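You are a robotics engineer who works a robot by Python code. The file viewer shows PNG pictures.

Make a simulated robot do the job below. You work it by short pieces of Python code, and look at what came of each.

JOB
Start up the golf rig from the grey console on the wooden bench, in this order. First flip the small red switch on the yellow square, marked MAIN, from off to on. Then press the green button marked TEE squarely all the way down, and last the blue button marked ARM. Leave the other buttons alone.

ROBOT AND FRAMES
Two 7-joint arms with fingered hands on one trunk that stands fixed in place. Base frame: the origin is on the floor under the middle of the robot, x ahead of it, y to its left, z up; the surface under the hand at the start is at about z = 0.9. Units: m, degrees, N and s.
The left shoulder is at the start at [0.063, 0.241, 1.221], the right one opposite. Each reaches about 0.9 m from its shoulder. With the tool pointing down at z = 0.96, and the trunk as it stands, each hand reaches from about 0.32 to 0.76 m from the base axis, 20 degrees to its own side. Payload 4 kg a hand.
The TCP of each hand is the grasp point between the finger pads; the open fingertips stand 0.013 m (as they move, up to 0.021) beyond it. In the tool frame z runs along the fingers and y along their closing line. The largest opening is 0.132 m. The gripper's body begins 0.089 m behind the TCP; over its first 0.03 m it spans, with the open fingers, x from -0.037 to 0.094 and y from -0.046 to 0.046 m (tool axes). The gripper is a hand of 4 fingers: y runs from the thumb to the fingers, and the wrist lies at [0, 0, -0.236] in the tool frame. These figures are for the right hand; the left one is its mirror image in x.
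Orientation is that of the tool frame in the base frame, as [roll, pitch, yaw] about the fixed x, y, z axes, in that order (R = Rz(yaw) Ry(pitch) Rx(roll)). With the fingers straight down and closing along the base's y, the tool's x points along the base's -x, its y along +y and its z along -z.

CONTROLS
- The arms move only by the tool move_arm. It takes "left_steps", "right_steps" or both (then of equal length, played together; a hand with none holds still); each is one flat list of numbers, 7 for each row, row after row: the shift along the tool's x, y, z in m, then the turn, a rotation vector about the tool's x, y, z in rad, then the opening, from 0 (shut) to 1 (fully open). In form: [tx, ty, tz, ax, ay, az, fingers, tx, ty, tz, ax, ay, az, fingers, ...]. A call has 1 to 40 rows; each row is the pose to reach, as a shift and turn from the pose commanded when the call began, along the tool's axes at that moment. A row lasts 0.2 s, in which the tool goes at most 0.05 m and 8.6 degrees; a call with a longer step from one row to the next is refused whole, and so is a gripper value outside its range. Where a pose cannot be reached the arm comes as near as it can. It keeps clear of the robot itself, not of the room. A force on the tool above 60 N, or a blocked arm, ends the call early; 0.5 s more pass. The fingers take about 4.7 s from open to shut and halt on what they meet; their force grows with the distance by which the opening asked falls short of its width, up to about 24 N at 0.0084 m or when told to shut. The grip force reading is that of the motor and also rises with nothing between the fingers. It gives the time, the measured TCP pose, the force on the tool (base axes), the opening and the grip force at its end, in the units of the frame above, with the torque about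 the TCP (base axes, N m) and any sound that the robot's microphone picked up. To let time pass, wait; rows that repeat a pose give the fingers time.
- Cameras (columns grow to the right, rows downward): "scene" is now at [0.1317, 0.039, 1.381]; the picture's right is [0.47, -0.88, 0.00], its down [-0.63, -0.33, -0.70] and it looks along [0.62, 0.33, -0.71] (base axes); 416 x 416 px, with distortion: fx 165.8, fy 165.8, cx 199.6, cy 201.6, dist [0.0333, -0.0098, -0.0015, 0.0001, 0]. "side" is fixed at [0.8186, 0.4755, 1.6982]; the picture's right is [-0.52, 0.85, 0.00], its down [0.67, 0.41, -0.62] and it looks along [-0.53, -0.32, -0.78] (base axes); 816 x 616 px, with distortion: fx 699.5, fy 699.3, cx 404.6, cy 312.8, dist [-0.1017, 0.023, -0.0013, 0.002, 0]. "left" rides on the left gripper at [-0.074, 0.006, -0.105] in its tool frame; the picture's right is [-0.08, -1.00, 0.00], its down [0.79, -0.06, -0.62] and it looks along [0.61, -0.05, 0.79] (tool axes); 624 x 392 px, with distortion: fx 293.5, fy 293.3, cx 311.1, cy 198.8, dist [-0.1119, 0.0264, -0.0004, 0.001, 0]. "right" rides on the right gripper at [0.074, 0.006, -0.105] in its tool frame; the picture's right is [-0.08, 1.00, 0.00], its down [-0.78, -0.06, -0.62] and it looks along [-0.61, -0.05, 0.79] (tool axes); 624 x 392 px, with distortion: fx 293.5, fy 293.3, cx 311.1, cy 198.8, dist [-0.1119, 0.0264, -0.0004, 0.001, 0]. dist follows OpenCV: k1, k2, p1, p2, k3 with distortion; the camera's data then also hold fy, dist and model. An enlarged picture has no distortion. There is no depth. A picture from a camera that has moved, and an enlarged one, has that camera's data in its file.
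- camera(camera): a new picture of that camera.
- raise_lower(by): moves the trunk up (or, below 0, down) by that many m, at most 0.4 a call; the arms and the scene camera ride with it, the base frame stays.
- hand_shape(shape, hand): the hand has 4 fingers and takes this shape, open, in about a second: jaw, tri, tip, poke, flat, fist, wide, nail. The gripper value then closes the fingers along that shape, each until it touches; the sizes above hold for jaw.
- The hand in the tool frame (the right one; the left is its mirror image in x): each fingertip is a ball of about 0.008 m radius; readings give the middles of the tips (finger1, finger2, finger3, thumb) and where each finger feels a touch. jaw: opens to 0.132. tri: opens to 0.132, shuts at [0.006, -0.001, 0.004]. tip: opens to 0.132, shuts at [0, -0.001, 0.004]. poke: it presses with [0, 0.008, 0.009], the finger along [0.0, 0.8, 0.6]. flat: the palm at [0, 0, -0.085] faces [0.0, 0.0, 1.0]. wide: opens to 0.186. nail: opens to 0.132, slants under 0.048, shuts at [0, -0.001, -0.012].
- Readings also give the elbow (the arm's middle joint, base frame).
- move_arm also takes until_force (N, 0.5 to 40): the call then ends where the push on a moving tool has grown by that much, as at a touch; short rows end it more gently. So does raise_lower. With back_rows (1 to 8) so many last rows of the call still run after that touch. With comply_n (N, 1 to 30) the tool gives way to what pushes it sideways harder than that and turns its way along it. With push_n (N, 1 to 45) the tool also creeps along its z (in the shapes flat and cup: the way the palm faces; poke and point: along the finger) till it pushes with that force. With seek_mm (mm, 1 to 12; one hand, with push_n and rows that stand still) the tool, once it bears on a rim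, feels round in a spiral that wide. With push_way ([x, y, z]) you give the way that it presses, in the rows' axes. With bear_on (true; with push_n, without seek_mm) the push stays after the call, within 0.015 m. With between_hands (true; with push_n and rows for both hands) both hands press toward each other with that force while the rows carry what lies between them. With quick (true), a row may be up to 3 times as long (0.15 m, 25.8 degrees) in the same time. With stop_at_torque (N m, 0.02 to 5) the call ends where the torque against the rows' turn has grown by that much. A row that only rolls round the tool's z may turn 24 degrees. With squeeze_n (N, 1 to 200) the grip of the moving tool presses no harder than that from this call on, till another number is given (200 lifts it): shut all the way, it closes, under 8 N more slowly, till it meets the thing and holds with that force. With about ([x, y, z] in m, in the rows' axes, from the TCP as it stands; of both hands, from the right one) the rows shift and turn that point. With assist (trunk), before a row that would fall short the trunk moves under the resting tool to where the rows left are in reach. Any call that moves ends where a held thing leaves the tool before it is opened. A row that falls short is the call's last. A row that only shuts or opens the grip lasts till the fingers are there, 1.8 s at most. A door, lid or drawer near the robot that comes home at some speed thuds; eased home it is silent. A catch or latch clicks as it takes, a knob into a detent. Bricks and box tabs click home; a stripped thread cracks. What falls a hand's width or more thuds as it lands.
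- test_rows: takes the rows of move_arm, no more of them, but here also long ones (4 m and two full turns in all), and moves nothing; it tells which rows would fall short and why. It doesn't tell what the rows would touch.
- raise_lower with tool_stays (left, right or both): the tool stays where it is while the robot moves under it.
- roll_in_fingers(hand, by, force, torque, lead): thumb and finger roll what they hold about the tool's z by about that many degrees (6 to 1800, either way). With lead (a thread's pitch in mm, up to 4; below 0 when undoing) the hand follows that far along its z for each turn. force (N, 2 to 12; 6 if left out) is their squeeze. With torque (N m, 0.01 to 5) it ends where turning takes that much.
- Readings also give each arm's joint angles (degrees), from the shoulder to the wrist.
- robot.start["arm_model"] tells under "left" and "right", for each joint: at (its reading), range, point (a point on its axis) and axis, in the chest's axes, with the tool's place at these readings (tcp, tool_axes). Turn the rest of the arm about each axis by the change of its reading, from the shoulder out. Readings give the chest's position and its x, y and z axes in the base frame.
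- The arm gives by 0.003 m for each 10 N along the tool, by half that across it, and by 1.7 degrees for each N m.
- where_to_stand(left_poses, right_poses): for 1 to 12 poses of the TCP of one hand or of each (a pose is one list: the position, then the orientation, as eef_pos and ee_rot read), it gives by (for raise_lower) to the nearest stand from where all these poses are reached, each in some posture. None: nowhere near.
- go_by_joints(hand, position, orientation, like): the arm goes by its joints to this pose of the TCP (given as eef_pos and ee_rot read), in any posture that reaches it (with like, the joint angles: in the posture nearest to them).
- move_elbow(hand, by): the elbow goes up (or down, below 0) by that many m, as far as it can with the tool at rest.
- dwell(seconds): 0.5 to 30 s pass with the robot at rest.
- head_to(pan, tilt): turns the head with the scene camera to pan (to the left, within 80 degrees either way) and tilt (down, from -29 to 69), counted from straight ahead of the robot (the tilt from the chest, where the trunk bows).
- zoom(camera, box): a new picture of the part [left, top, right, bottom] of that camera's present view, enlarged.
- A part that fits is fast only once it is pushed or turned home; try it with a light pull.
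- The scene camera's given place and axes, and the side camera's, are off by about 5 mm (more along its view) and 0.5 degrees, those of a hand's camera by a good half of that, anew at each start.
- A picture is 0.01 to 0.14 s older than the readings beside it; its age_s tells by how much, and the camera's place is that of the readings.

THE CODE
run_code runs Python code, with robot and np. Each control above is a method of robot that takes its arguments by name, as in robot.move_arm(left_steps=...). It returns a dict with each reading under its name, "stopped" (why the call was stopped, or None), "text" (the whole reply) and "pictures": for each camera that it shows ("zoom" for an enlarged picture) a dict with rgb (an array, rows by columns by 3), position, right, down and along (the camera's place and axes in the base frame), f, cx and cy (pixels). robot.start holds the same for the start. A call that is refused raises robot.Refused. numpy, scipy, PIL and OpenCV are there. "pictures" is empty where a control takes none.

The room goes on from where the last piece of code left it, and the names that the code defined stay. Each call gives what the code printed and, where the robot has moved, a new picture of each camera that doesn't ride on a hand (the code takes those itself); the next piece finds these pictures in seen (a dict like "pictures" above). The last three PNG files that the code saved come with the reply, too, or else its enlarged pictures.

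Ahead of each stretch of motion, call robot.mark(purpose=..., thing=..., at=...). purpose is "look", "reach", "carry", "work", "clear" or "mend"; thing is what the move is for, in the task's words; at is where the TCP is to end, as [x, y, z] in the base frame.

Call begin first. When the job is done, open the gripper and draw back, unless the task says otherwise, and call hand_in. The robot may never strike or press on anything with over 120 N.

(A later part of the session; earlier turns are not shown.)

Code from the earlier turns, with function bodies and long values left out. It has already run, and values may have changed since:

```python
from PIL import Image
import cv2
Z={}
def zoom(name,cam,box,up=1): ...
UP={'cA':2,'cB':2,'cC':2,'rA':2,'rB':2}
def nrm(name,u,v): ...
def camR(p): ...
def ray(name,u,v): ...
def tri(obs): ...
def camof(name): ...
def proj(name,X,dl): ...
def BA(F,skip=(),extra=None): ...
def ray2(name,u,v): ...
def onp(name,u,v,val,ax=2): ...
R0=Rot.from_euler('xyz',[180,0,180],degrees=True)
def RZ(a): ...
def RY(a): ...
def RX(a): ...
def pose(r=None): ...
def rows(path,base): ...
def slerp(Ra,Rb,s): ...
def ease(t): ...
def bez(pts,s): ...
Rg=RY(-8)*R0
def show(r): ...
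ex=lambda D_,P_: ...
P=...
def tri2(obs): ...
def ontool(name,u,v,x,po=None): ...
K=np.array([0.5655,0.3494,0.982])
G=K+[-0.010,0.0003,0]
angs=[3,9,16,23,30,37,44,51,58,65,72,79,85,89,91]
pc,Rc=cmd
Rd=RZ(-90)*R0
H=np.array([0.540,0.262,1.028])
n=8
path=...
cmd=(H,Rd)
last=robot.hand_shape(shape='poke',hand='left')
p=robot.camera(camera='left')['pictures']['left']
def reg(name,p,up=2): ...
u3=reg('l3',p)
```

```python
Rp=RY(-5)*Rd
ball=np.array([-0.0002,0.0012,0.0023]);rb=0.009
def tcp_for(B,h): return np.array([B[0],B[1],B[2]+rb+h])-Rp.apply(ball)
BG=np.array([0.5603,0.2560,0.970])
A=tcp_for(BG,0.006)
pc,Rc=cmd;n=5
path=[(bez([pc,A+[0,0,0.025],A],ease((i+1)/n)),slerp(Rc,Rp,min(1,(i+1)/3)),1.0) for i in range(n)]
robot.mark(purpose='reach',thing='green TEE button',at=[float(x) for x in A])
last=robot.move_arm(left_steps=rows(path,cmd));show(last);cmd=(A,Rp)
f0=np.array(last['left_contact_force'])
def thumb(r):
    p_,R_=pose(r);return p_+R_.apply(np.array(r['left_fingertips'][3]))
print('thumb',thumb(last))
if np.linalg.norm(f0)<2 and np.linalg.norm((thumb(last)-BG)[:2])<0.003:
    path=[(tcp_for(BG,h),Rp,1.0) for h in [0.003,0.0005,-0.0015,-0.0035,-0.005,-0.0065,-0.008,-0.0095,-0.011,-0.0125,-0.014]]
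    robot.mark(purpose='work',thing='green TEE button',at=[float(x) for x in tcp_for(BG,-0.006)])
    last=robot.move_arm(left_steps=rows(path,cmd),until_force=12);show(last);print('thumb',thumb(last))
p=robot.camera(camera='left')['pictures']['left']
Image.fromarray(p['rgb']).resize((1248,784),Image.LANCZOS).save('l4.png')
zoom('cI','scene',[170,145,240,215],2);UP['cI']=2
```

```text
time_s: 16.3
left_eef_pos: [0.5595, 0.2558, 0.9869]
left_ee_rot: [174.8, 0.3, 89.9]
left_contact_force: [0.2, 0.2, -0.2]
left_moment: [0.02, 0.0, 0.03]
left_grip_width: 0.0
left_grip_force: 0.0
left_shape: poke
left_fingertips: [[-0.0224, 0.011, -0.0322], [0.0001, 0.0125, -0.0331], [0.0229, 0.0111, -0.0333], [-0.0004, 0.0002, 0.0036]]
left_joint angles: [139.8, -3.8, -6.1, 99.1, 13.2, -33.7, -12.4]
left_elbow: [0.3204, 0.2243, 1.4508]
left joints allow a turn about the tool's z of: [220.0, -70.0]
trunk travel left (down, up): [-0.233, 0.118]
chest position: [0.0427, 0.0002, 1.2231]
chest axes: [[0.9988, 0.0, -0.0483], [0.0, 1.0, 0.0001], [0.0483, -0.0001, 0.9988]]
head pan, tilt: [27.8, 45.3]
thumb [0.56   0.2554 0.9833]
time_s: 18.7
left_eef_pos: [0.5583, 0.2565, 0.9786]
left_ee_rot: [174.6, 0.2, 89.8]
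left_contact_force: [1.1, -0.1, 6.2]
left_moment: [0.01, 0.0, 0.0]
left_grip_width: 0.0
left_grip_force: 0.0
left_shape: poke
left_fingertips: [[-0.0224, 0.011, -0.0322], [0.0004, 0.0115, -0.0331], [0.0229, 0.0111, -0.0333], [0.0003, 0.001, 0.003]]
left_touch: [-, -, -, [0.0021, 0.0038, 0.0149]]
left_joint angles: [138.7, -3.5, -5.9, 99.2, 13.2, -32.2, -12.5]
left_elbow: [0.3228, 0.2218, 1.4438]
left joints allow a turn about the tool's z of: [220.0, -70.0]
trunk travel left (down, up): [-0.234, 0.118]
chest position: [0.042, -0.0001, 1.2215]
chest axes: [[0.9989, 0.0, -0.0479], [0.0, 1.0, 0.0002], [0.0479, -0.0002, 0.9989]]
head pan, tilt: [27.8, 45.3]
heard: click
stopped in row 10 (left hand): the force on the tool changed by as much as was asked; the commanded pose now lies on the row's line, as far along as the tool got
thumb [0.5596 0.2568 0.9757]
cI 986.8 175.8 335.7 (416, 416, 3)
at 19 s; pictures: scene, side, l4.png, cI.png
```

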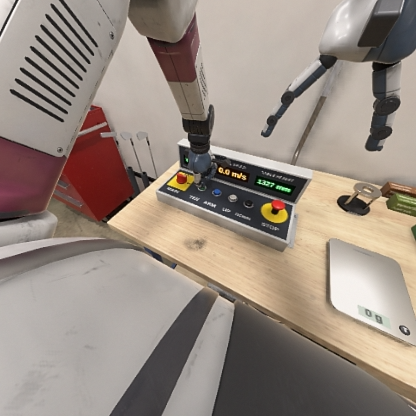

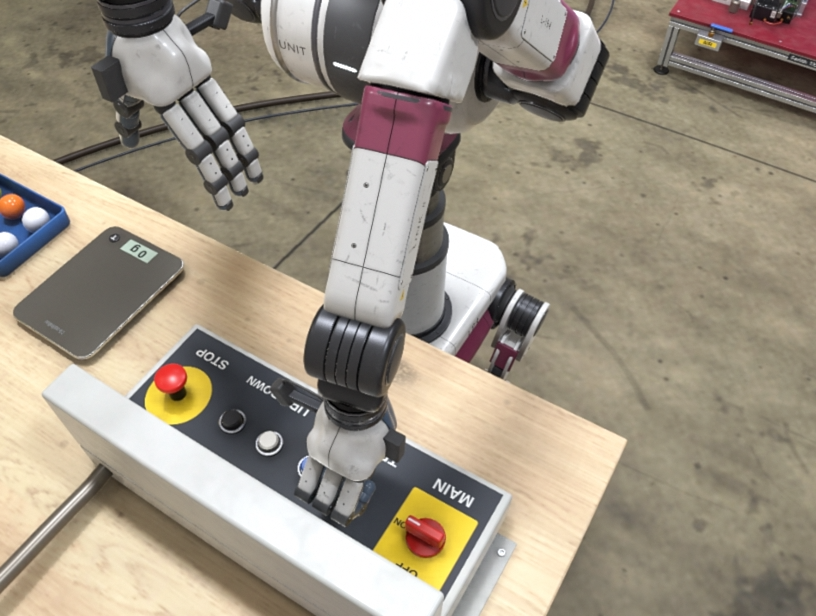

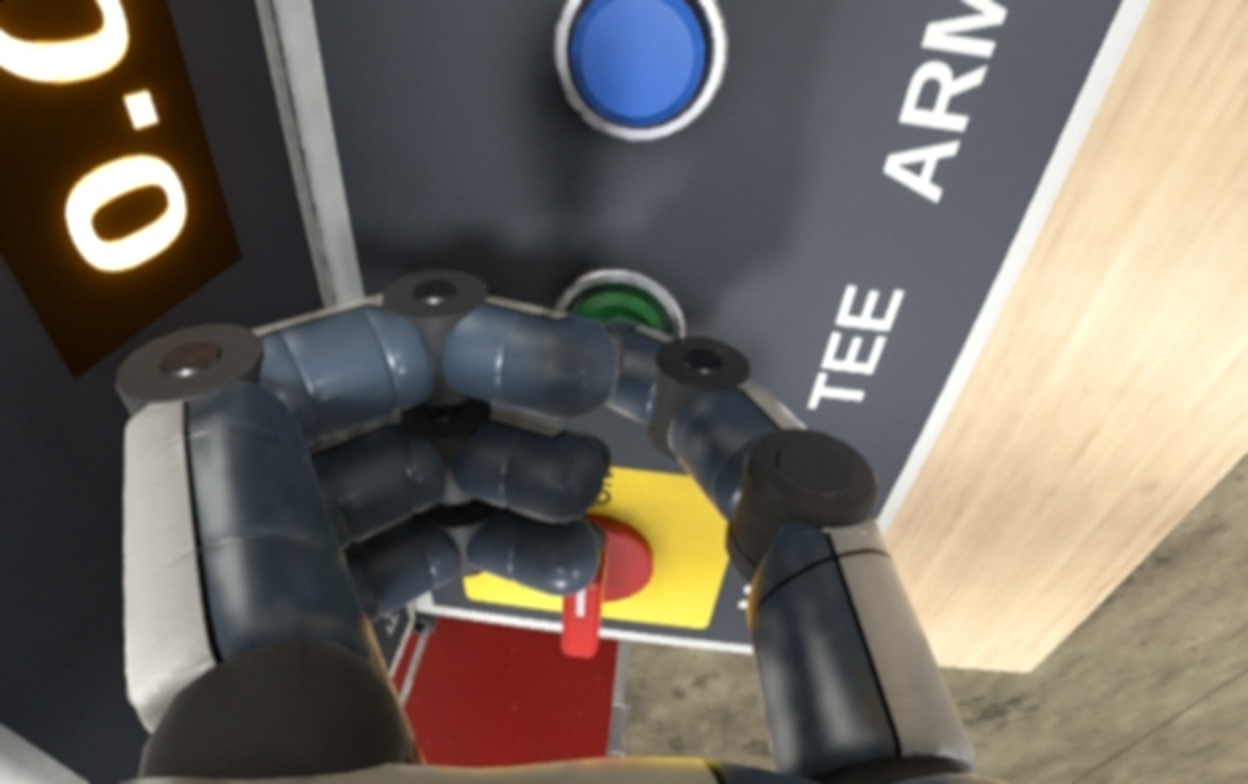

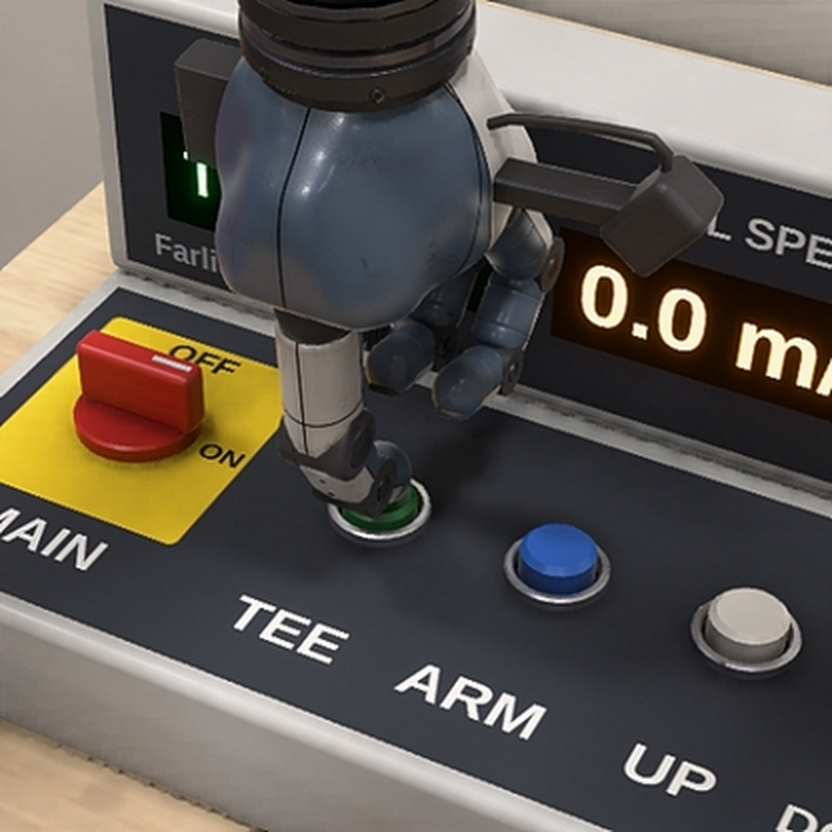

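```python
u4=reg('l4',p)
b4=onp(*u4(636,54),0.970);print('blue',b4,'ring',onp(*u4(641,48),0.961))
BB=(b4+P['blue'])/2;BB[2]=0.970;print(BB)
assert np.linalg.norm(b4-P['blue'])<0.004
pm,Rm=pose()
pc=tcp_for(BG,0);pc[2]=pm[2]-0.001
A=tcp_for(BB,0.008);n=8
path=[(bez([pc,pc+[0,0,0.028],pc+[0,-0.01,0.032],A+[0,0,0.022],A],ease((i+1)/n)),Rp,1.0) for i in range(n)]
for q in path: print(q[0])
robot.mark(purpose='reach',thing='blue ARM button',at=[float(x) for x in A])
last=robot.move_arm(left_steps=rows(path,(pc,Rp)));show(last);print('thumb',thumb(last));cmd=(A,Rp)
p=robot.camera(camera='left')['pictures']['left']
Image.fromarray(p['rgb']).resize((1248,784),Image.LANCZOS).save('l5.png')
zoom('cJ','scene',[165,135,255,225],2);UP['cJ']=2
```

```text
blue [0.5593 0.193  0.97  ] ring [0.559  0.1929 0.961 ]
[0.5603 0.1941 0.97  ]
[0.5589 0.2561 0.9822]
[0.5589 0.2543 0.9919]
[0.5589 0.2474 1.0009]
[0.5589 0.2331 1.0057]
[0.5589 0.2148 1.0051]
[0.5589 0.2005 0.9998]
[0.559  0.1948 0.9927]
[0.559  0.1943 0.9892]
time_s: 20.7
left_eef_pos: [0.5592, 0.1947, 0.9867]
left_ee_rot: [174.8, 0.1, 89.9]
left_contact_force: [0.0, 0.0, 0.4]
left_moment: [-0.01, -0.03, 0.03]
left_grip_width: 0.0
left_grip_force: 0.1
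left_shape: poke
left_fingertips: [[-0.0224, 0.011, -0.0322], [0.0004, 0.0115, -0.0331], [0.0229, 0.0111, -0.0333], [0.0, -0.0001, 0.003]]
left_joint angles: [140.0, -10.3, -2.0, 98.5, 15.5, -34.2, -6.6]
left_elbow: [0.3109, 0.181, 1.4471]
left joints allow a turn about the tool's z of: [220.0, -30.0]
trunk travel left (down, up): [-0.234, 0.118]
chest position: [0.0427, -0.0002, 1.2227]
chest axes: [[0.9988, 0.0, -0.0485], [0.0, 1.0, 0.0], [0.0485, 0.0, 0.9988]]
head pan, tilt: [27.8, 45.3]
thumb [0.5594 0.1947 0.9837]
cJ 769.0 160.1 306.9 (416, 416, 3)
at 21 s; pictures: scene, side, l5.png, cJ.png
```

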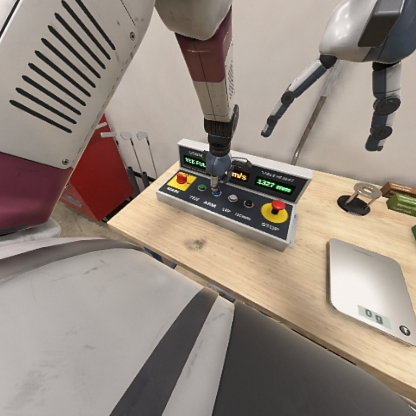

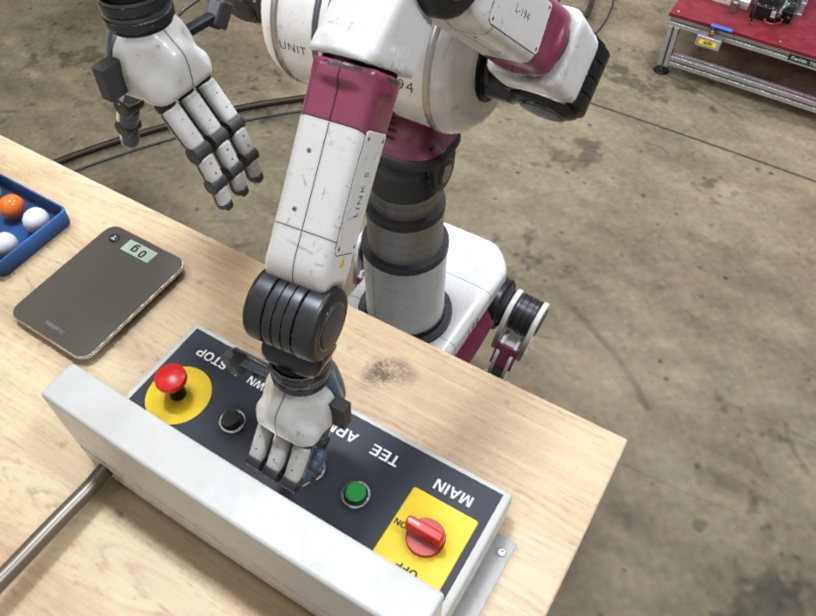

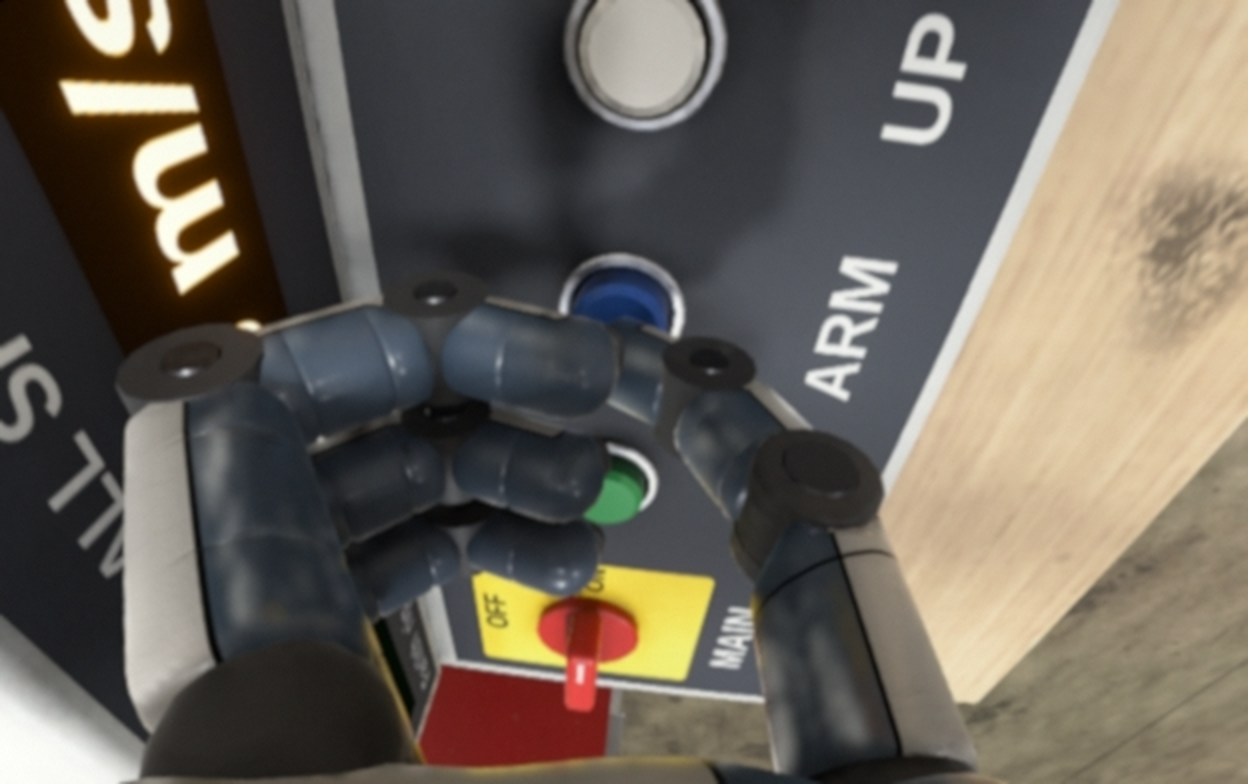

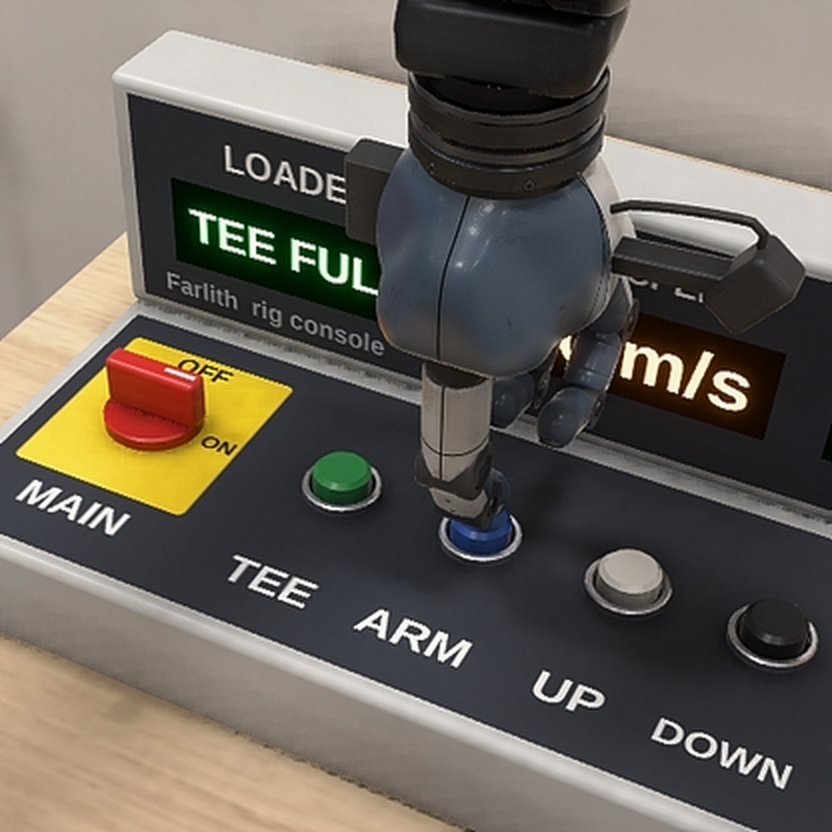

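```python
pc=A.copy();pc[2]=pose()[0][2]
path=[(tcp_for(BB,h)+[0.0005,0,0],Rp,1.0) for h in [0.003,0.0005,-0.0015,-0.0035,-0.005,-0.0065,-0.008,-0.0095,-0.011,-0.0125,-0.014]]
robot.mark(purpose='work',thing='blue ARM button',at=[float(x) for x in tcp_for(BB,-0.003)])
last=robot.move_arm(left_steps=rows(path,(pc,Rp)),until_force=12);show(last);print('thumb',thumb(last))
zoom('cK','scene',[165,135,255,225],2)
```

```text
time_s: 23.1
left_eef_pos: [0.5599, 0.1946, 0.9784]
left_ee_rot: [174.5, 0.1, 89.9]
left_contact_force: [0.5, -0.9, 5.6]
left_moment: [0.0, -0.03, 0.0]
left_grip_width: 0.0
left_grip_force: 0.0
left_shape: poke
left_fingertips: [[-0.0224, 0.011, -0.0322], [0.0004, 0.0115, -0.0331], [0.0229, 0.0111, -0.0333], [0.0001, 0.0013, 0.0039]]
left_touch: [-, -, -, [0.0021, 0.0045, 0.0135]]
left_joint angles: [139.0, -10.2, -1.9, 98.5, 15.5, -32.9, -6.7]
left_elbow: [0.318, 0.1832, 1.4442]
left joints allow a turn about the tool's z of: [220.0, -30.0]
trunk travel left (down, up): [-0.234, 0.118]
chest position: [0.0422, -0.0004, 1.2227]
chest axes: [[0.9988, 0.0, -0.048], [0.0, 1.0, 0.0002], [0.048, -0.0002, 0.9988]]
head pan, tilt: [27.8, 45.3]
heard: click
stopped in row 9 (left hand): the force on the tool changed by as much as was asked; the commanded pose now lies on the row's line, as far along as the tool got
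thumb [0.5616 0.1947 0.9746]
cK 769.0 160.1 306.9 (416, 416, 3)
at 23 s; pictures: scene, side, cK.png
```

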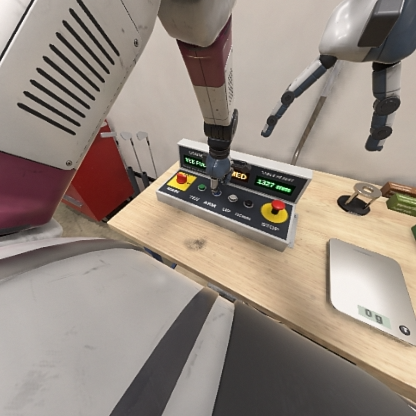

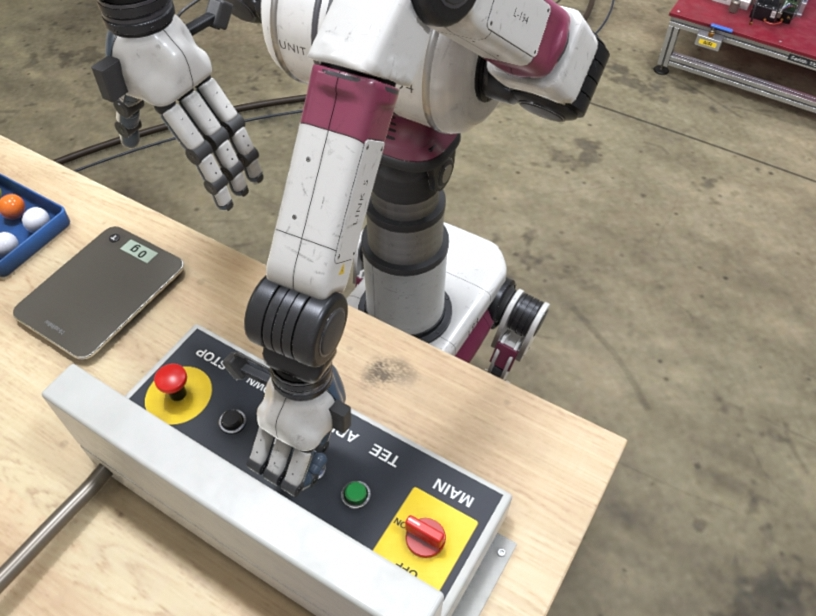

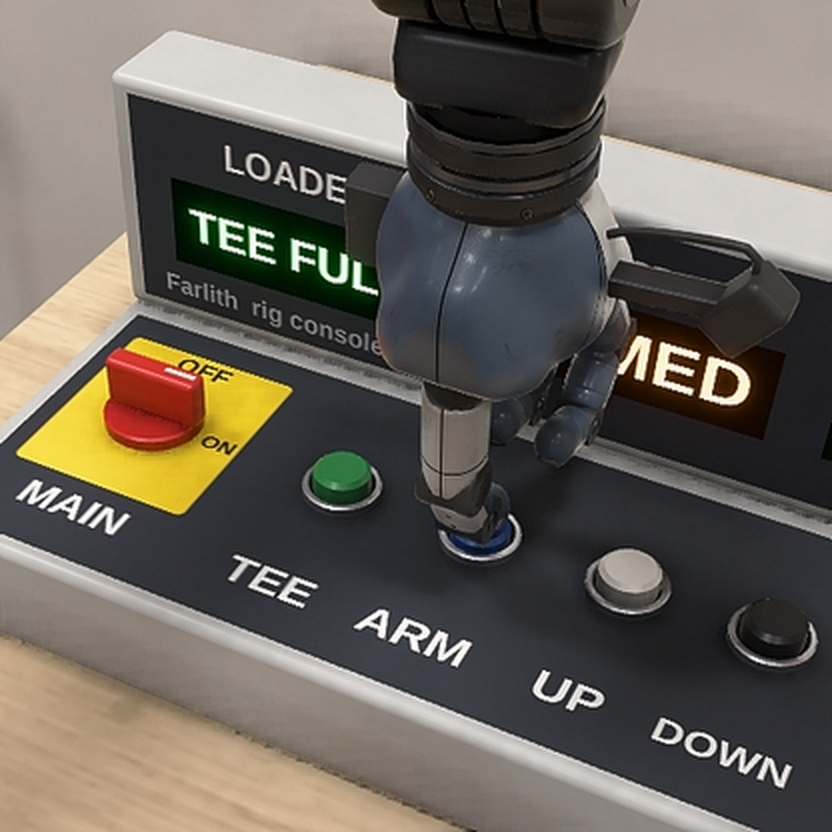

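```python
pm,Rm=pose();pc=pm.copy()
E=np.array([0.47,0.29,1.14]);n=9
path=[(bez([pc,pc+[-0.003,0,0.07],pc+[-0.04,0.04,0.13],E],ease((i+1)/n)),Rp,1.0) for i in range(n)]
print(robot.test_rows(left_steps=rows(path,(pc,Rp)))['text'])
robot.mark(purpose='clear',thing='blue ARM button',at=[float(x) for x in E])
last=robot.move_arm(left_steps=rows(path,(pc,Rp)));show(last)
if not last['stopped']:
    last=robot.hand_shape(shape='jaw',hand='left');show(last)
zoom('cL','scene',[145,115,325,275],2)
zoom('sE','side',[120,300,540,616])
```

```text
every row is in reach
left fingertips at the last pose, as now bent (base frame): [[0.476, 0.267, 1.171], [0.476, 0.29, 1.171], [0.476, 0.313, 1.171], [0.47, 0.29, 1.134]]
time_s: 25.3
left_eef_pos: [0.4679, 0.29, 1.1372]
left_ee_rot: [174.8, 0.3, 89.9]
left_contact_force: [-0.4, -0.6, -0.5]
left_moment: [0.0, -0.01, 0.02]
left_grip_width: 0.0
left_grip_force: 0.0
left_shape: poke
left_fingertips: [[-0.0224, 0.011, -0.0322], [0.0004, 0.0115, -0.0331], [0.0229, 0.0111, -0.0333], [0.0002, 0.0004, 0.004]]
left_joint angles: [167.3, -1.9, -10.0, 113.2, 7.7, -46.9, -14.1]
left_elbow: [0.1809, 0.234, 1.5439]
left joints allow a turn about the tool's z of: [220.0, -60.0]
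trunk travel left (down, up): [-0.234, 0.118]
chest position: [0.0426, -0.0002, 1.2227]
chest axes: [[0.9988, 0.0, -0.0483], [0.0, 1.0, 0.0], [0.0483, 0.0, 0.9988]]
head pan, tilt: [27.8, 45.3]
time_s: 26.2
left_eef_pos: [0.4684, 0.2897, 1.137]
left_ee_rot: [174.9, 0.2, 89.9]
left_contact_force: [-0.6, -0.1, -0.8]
left_moment: [0.03, -0.03, 0.01]
left_grip_width: 0.1312
left_grip_force: 0.0
left_shape: jaw
left_fingertips: [[-0.023, 0.0724, 0.0053], [0.0001, 0.0741, 0.0062], [0.0234, 0.0722, 0.0059], [-0.0002, -0.0709, 0.0066]]
left_joint angles: [167.2, -2.0, -10.0, 113.1, 7.7, -47.0, -14.0]
left_elbow: [0.1861, 0.2356, 1.5428]
trunk travel left (down, up): [-0.234, 0.118]
chest position: [0.0427, -0.0002, 1.2227]
chest axes: [[0.9988, 0.0, -0.0484], [0.0, 1.0, 0.0], [0.0484, 0.0, 0.9988]]
head pan, tilt: [27.8, 45.3]
cL 387.8 127.2 222.5 (416, 416, 3)
sE 1302.5 555.2 23.9 (612, 816, 3)
at 26 s; pictures: scene, side, cL.png, sE.png
```

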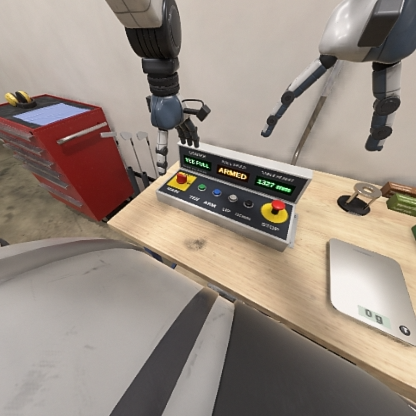

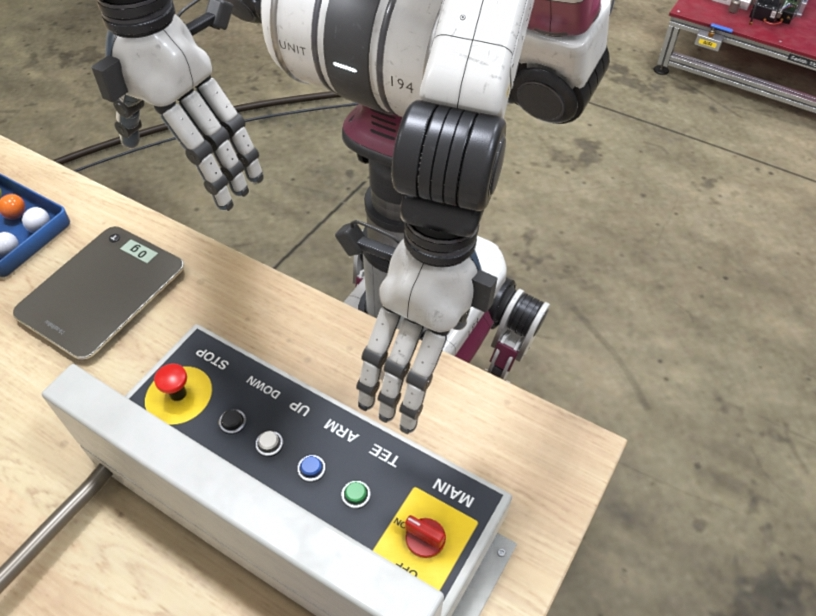

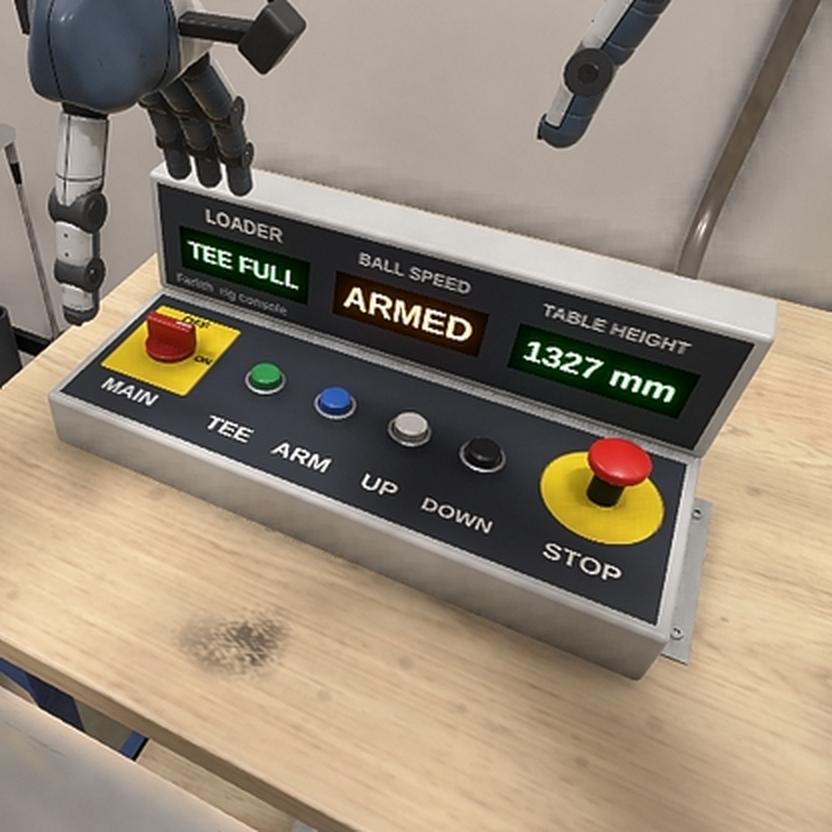

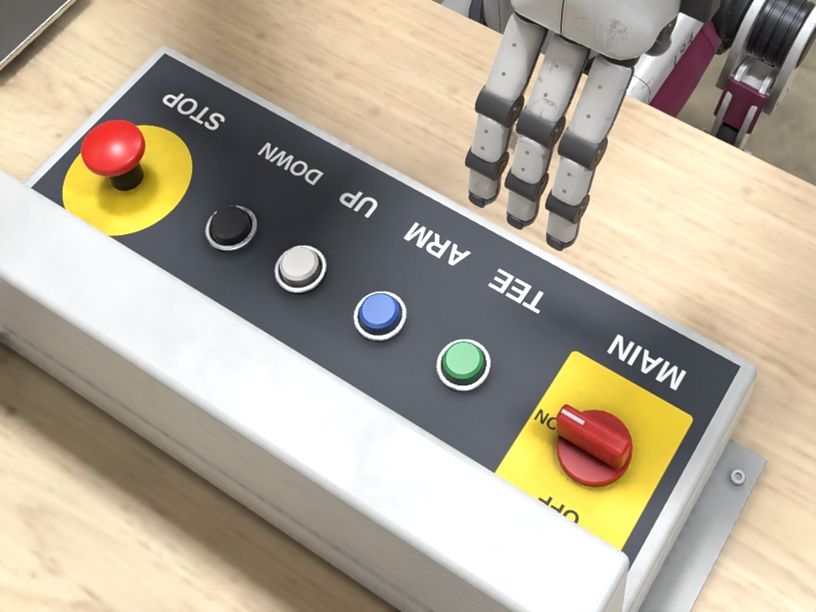

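Request:
hand_in()

```text
Handed in.
```

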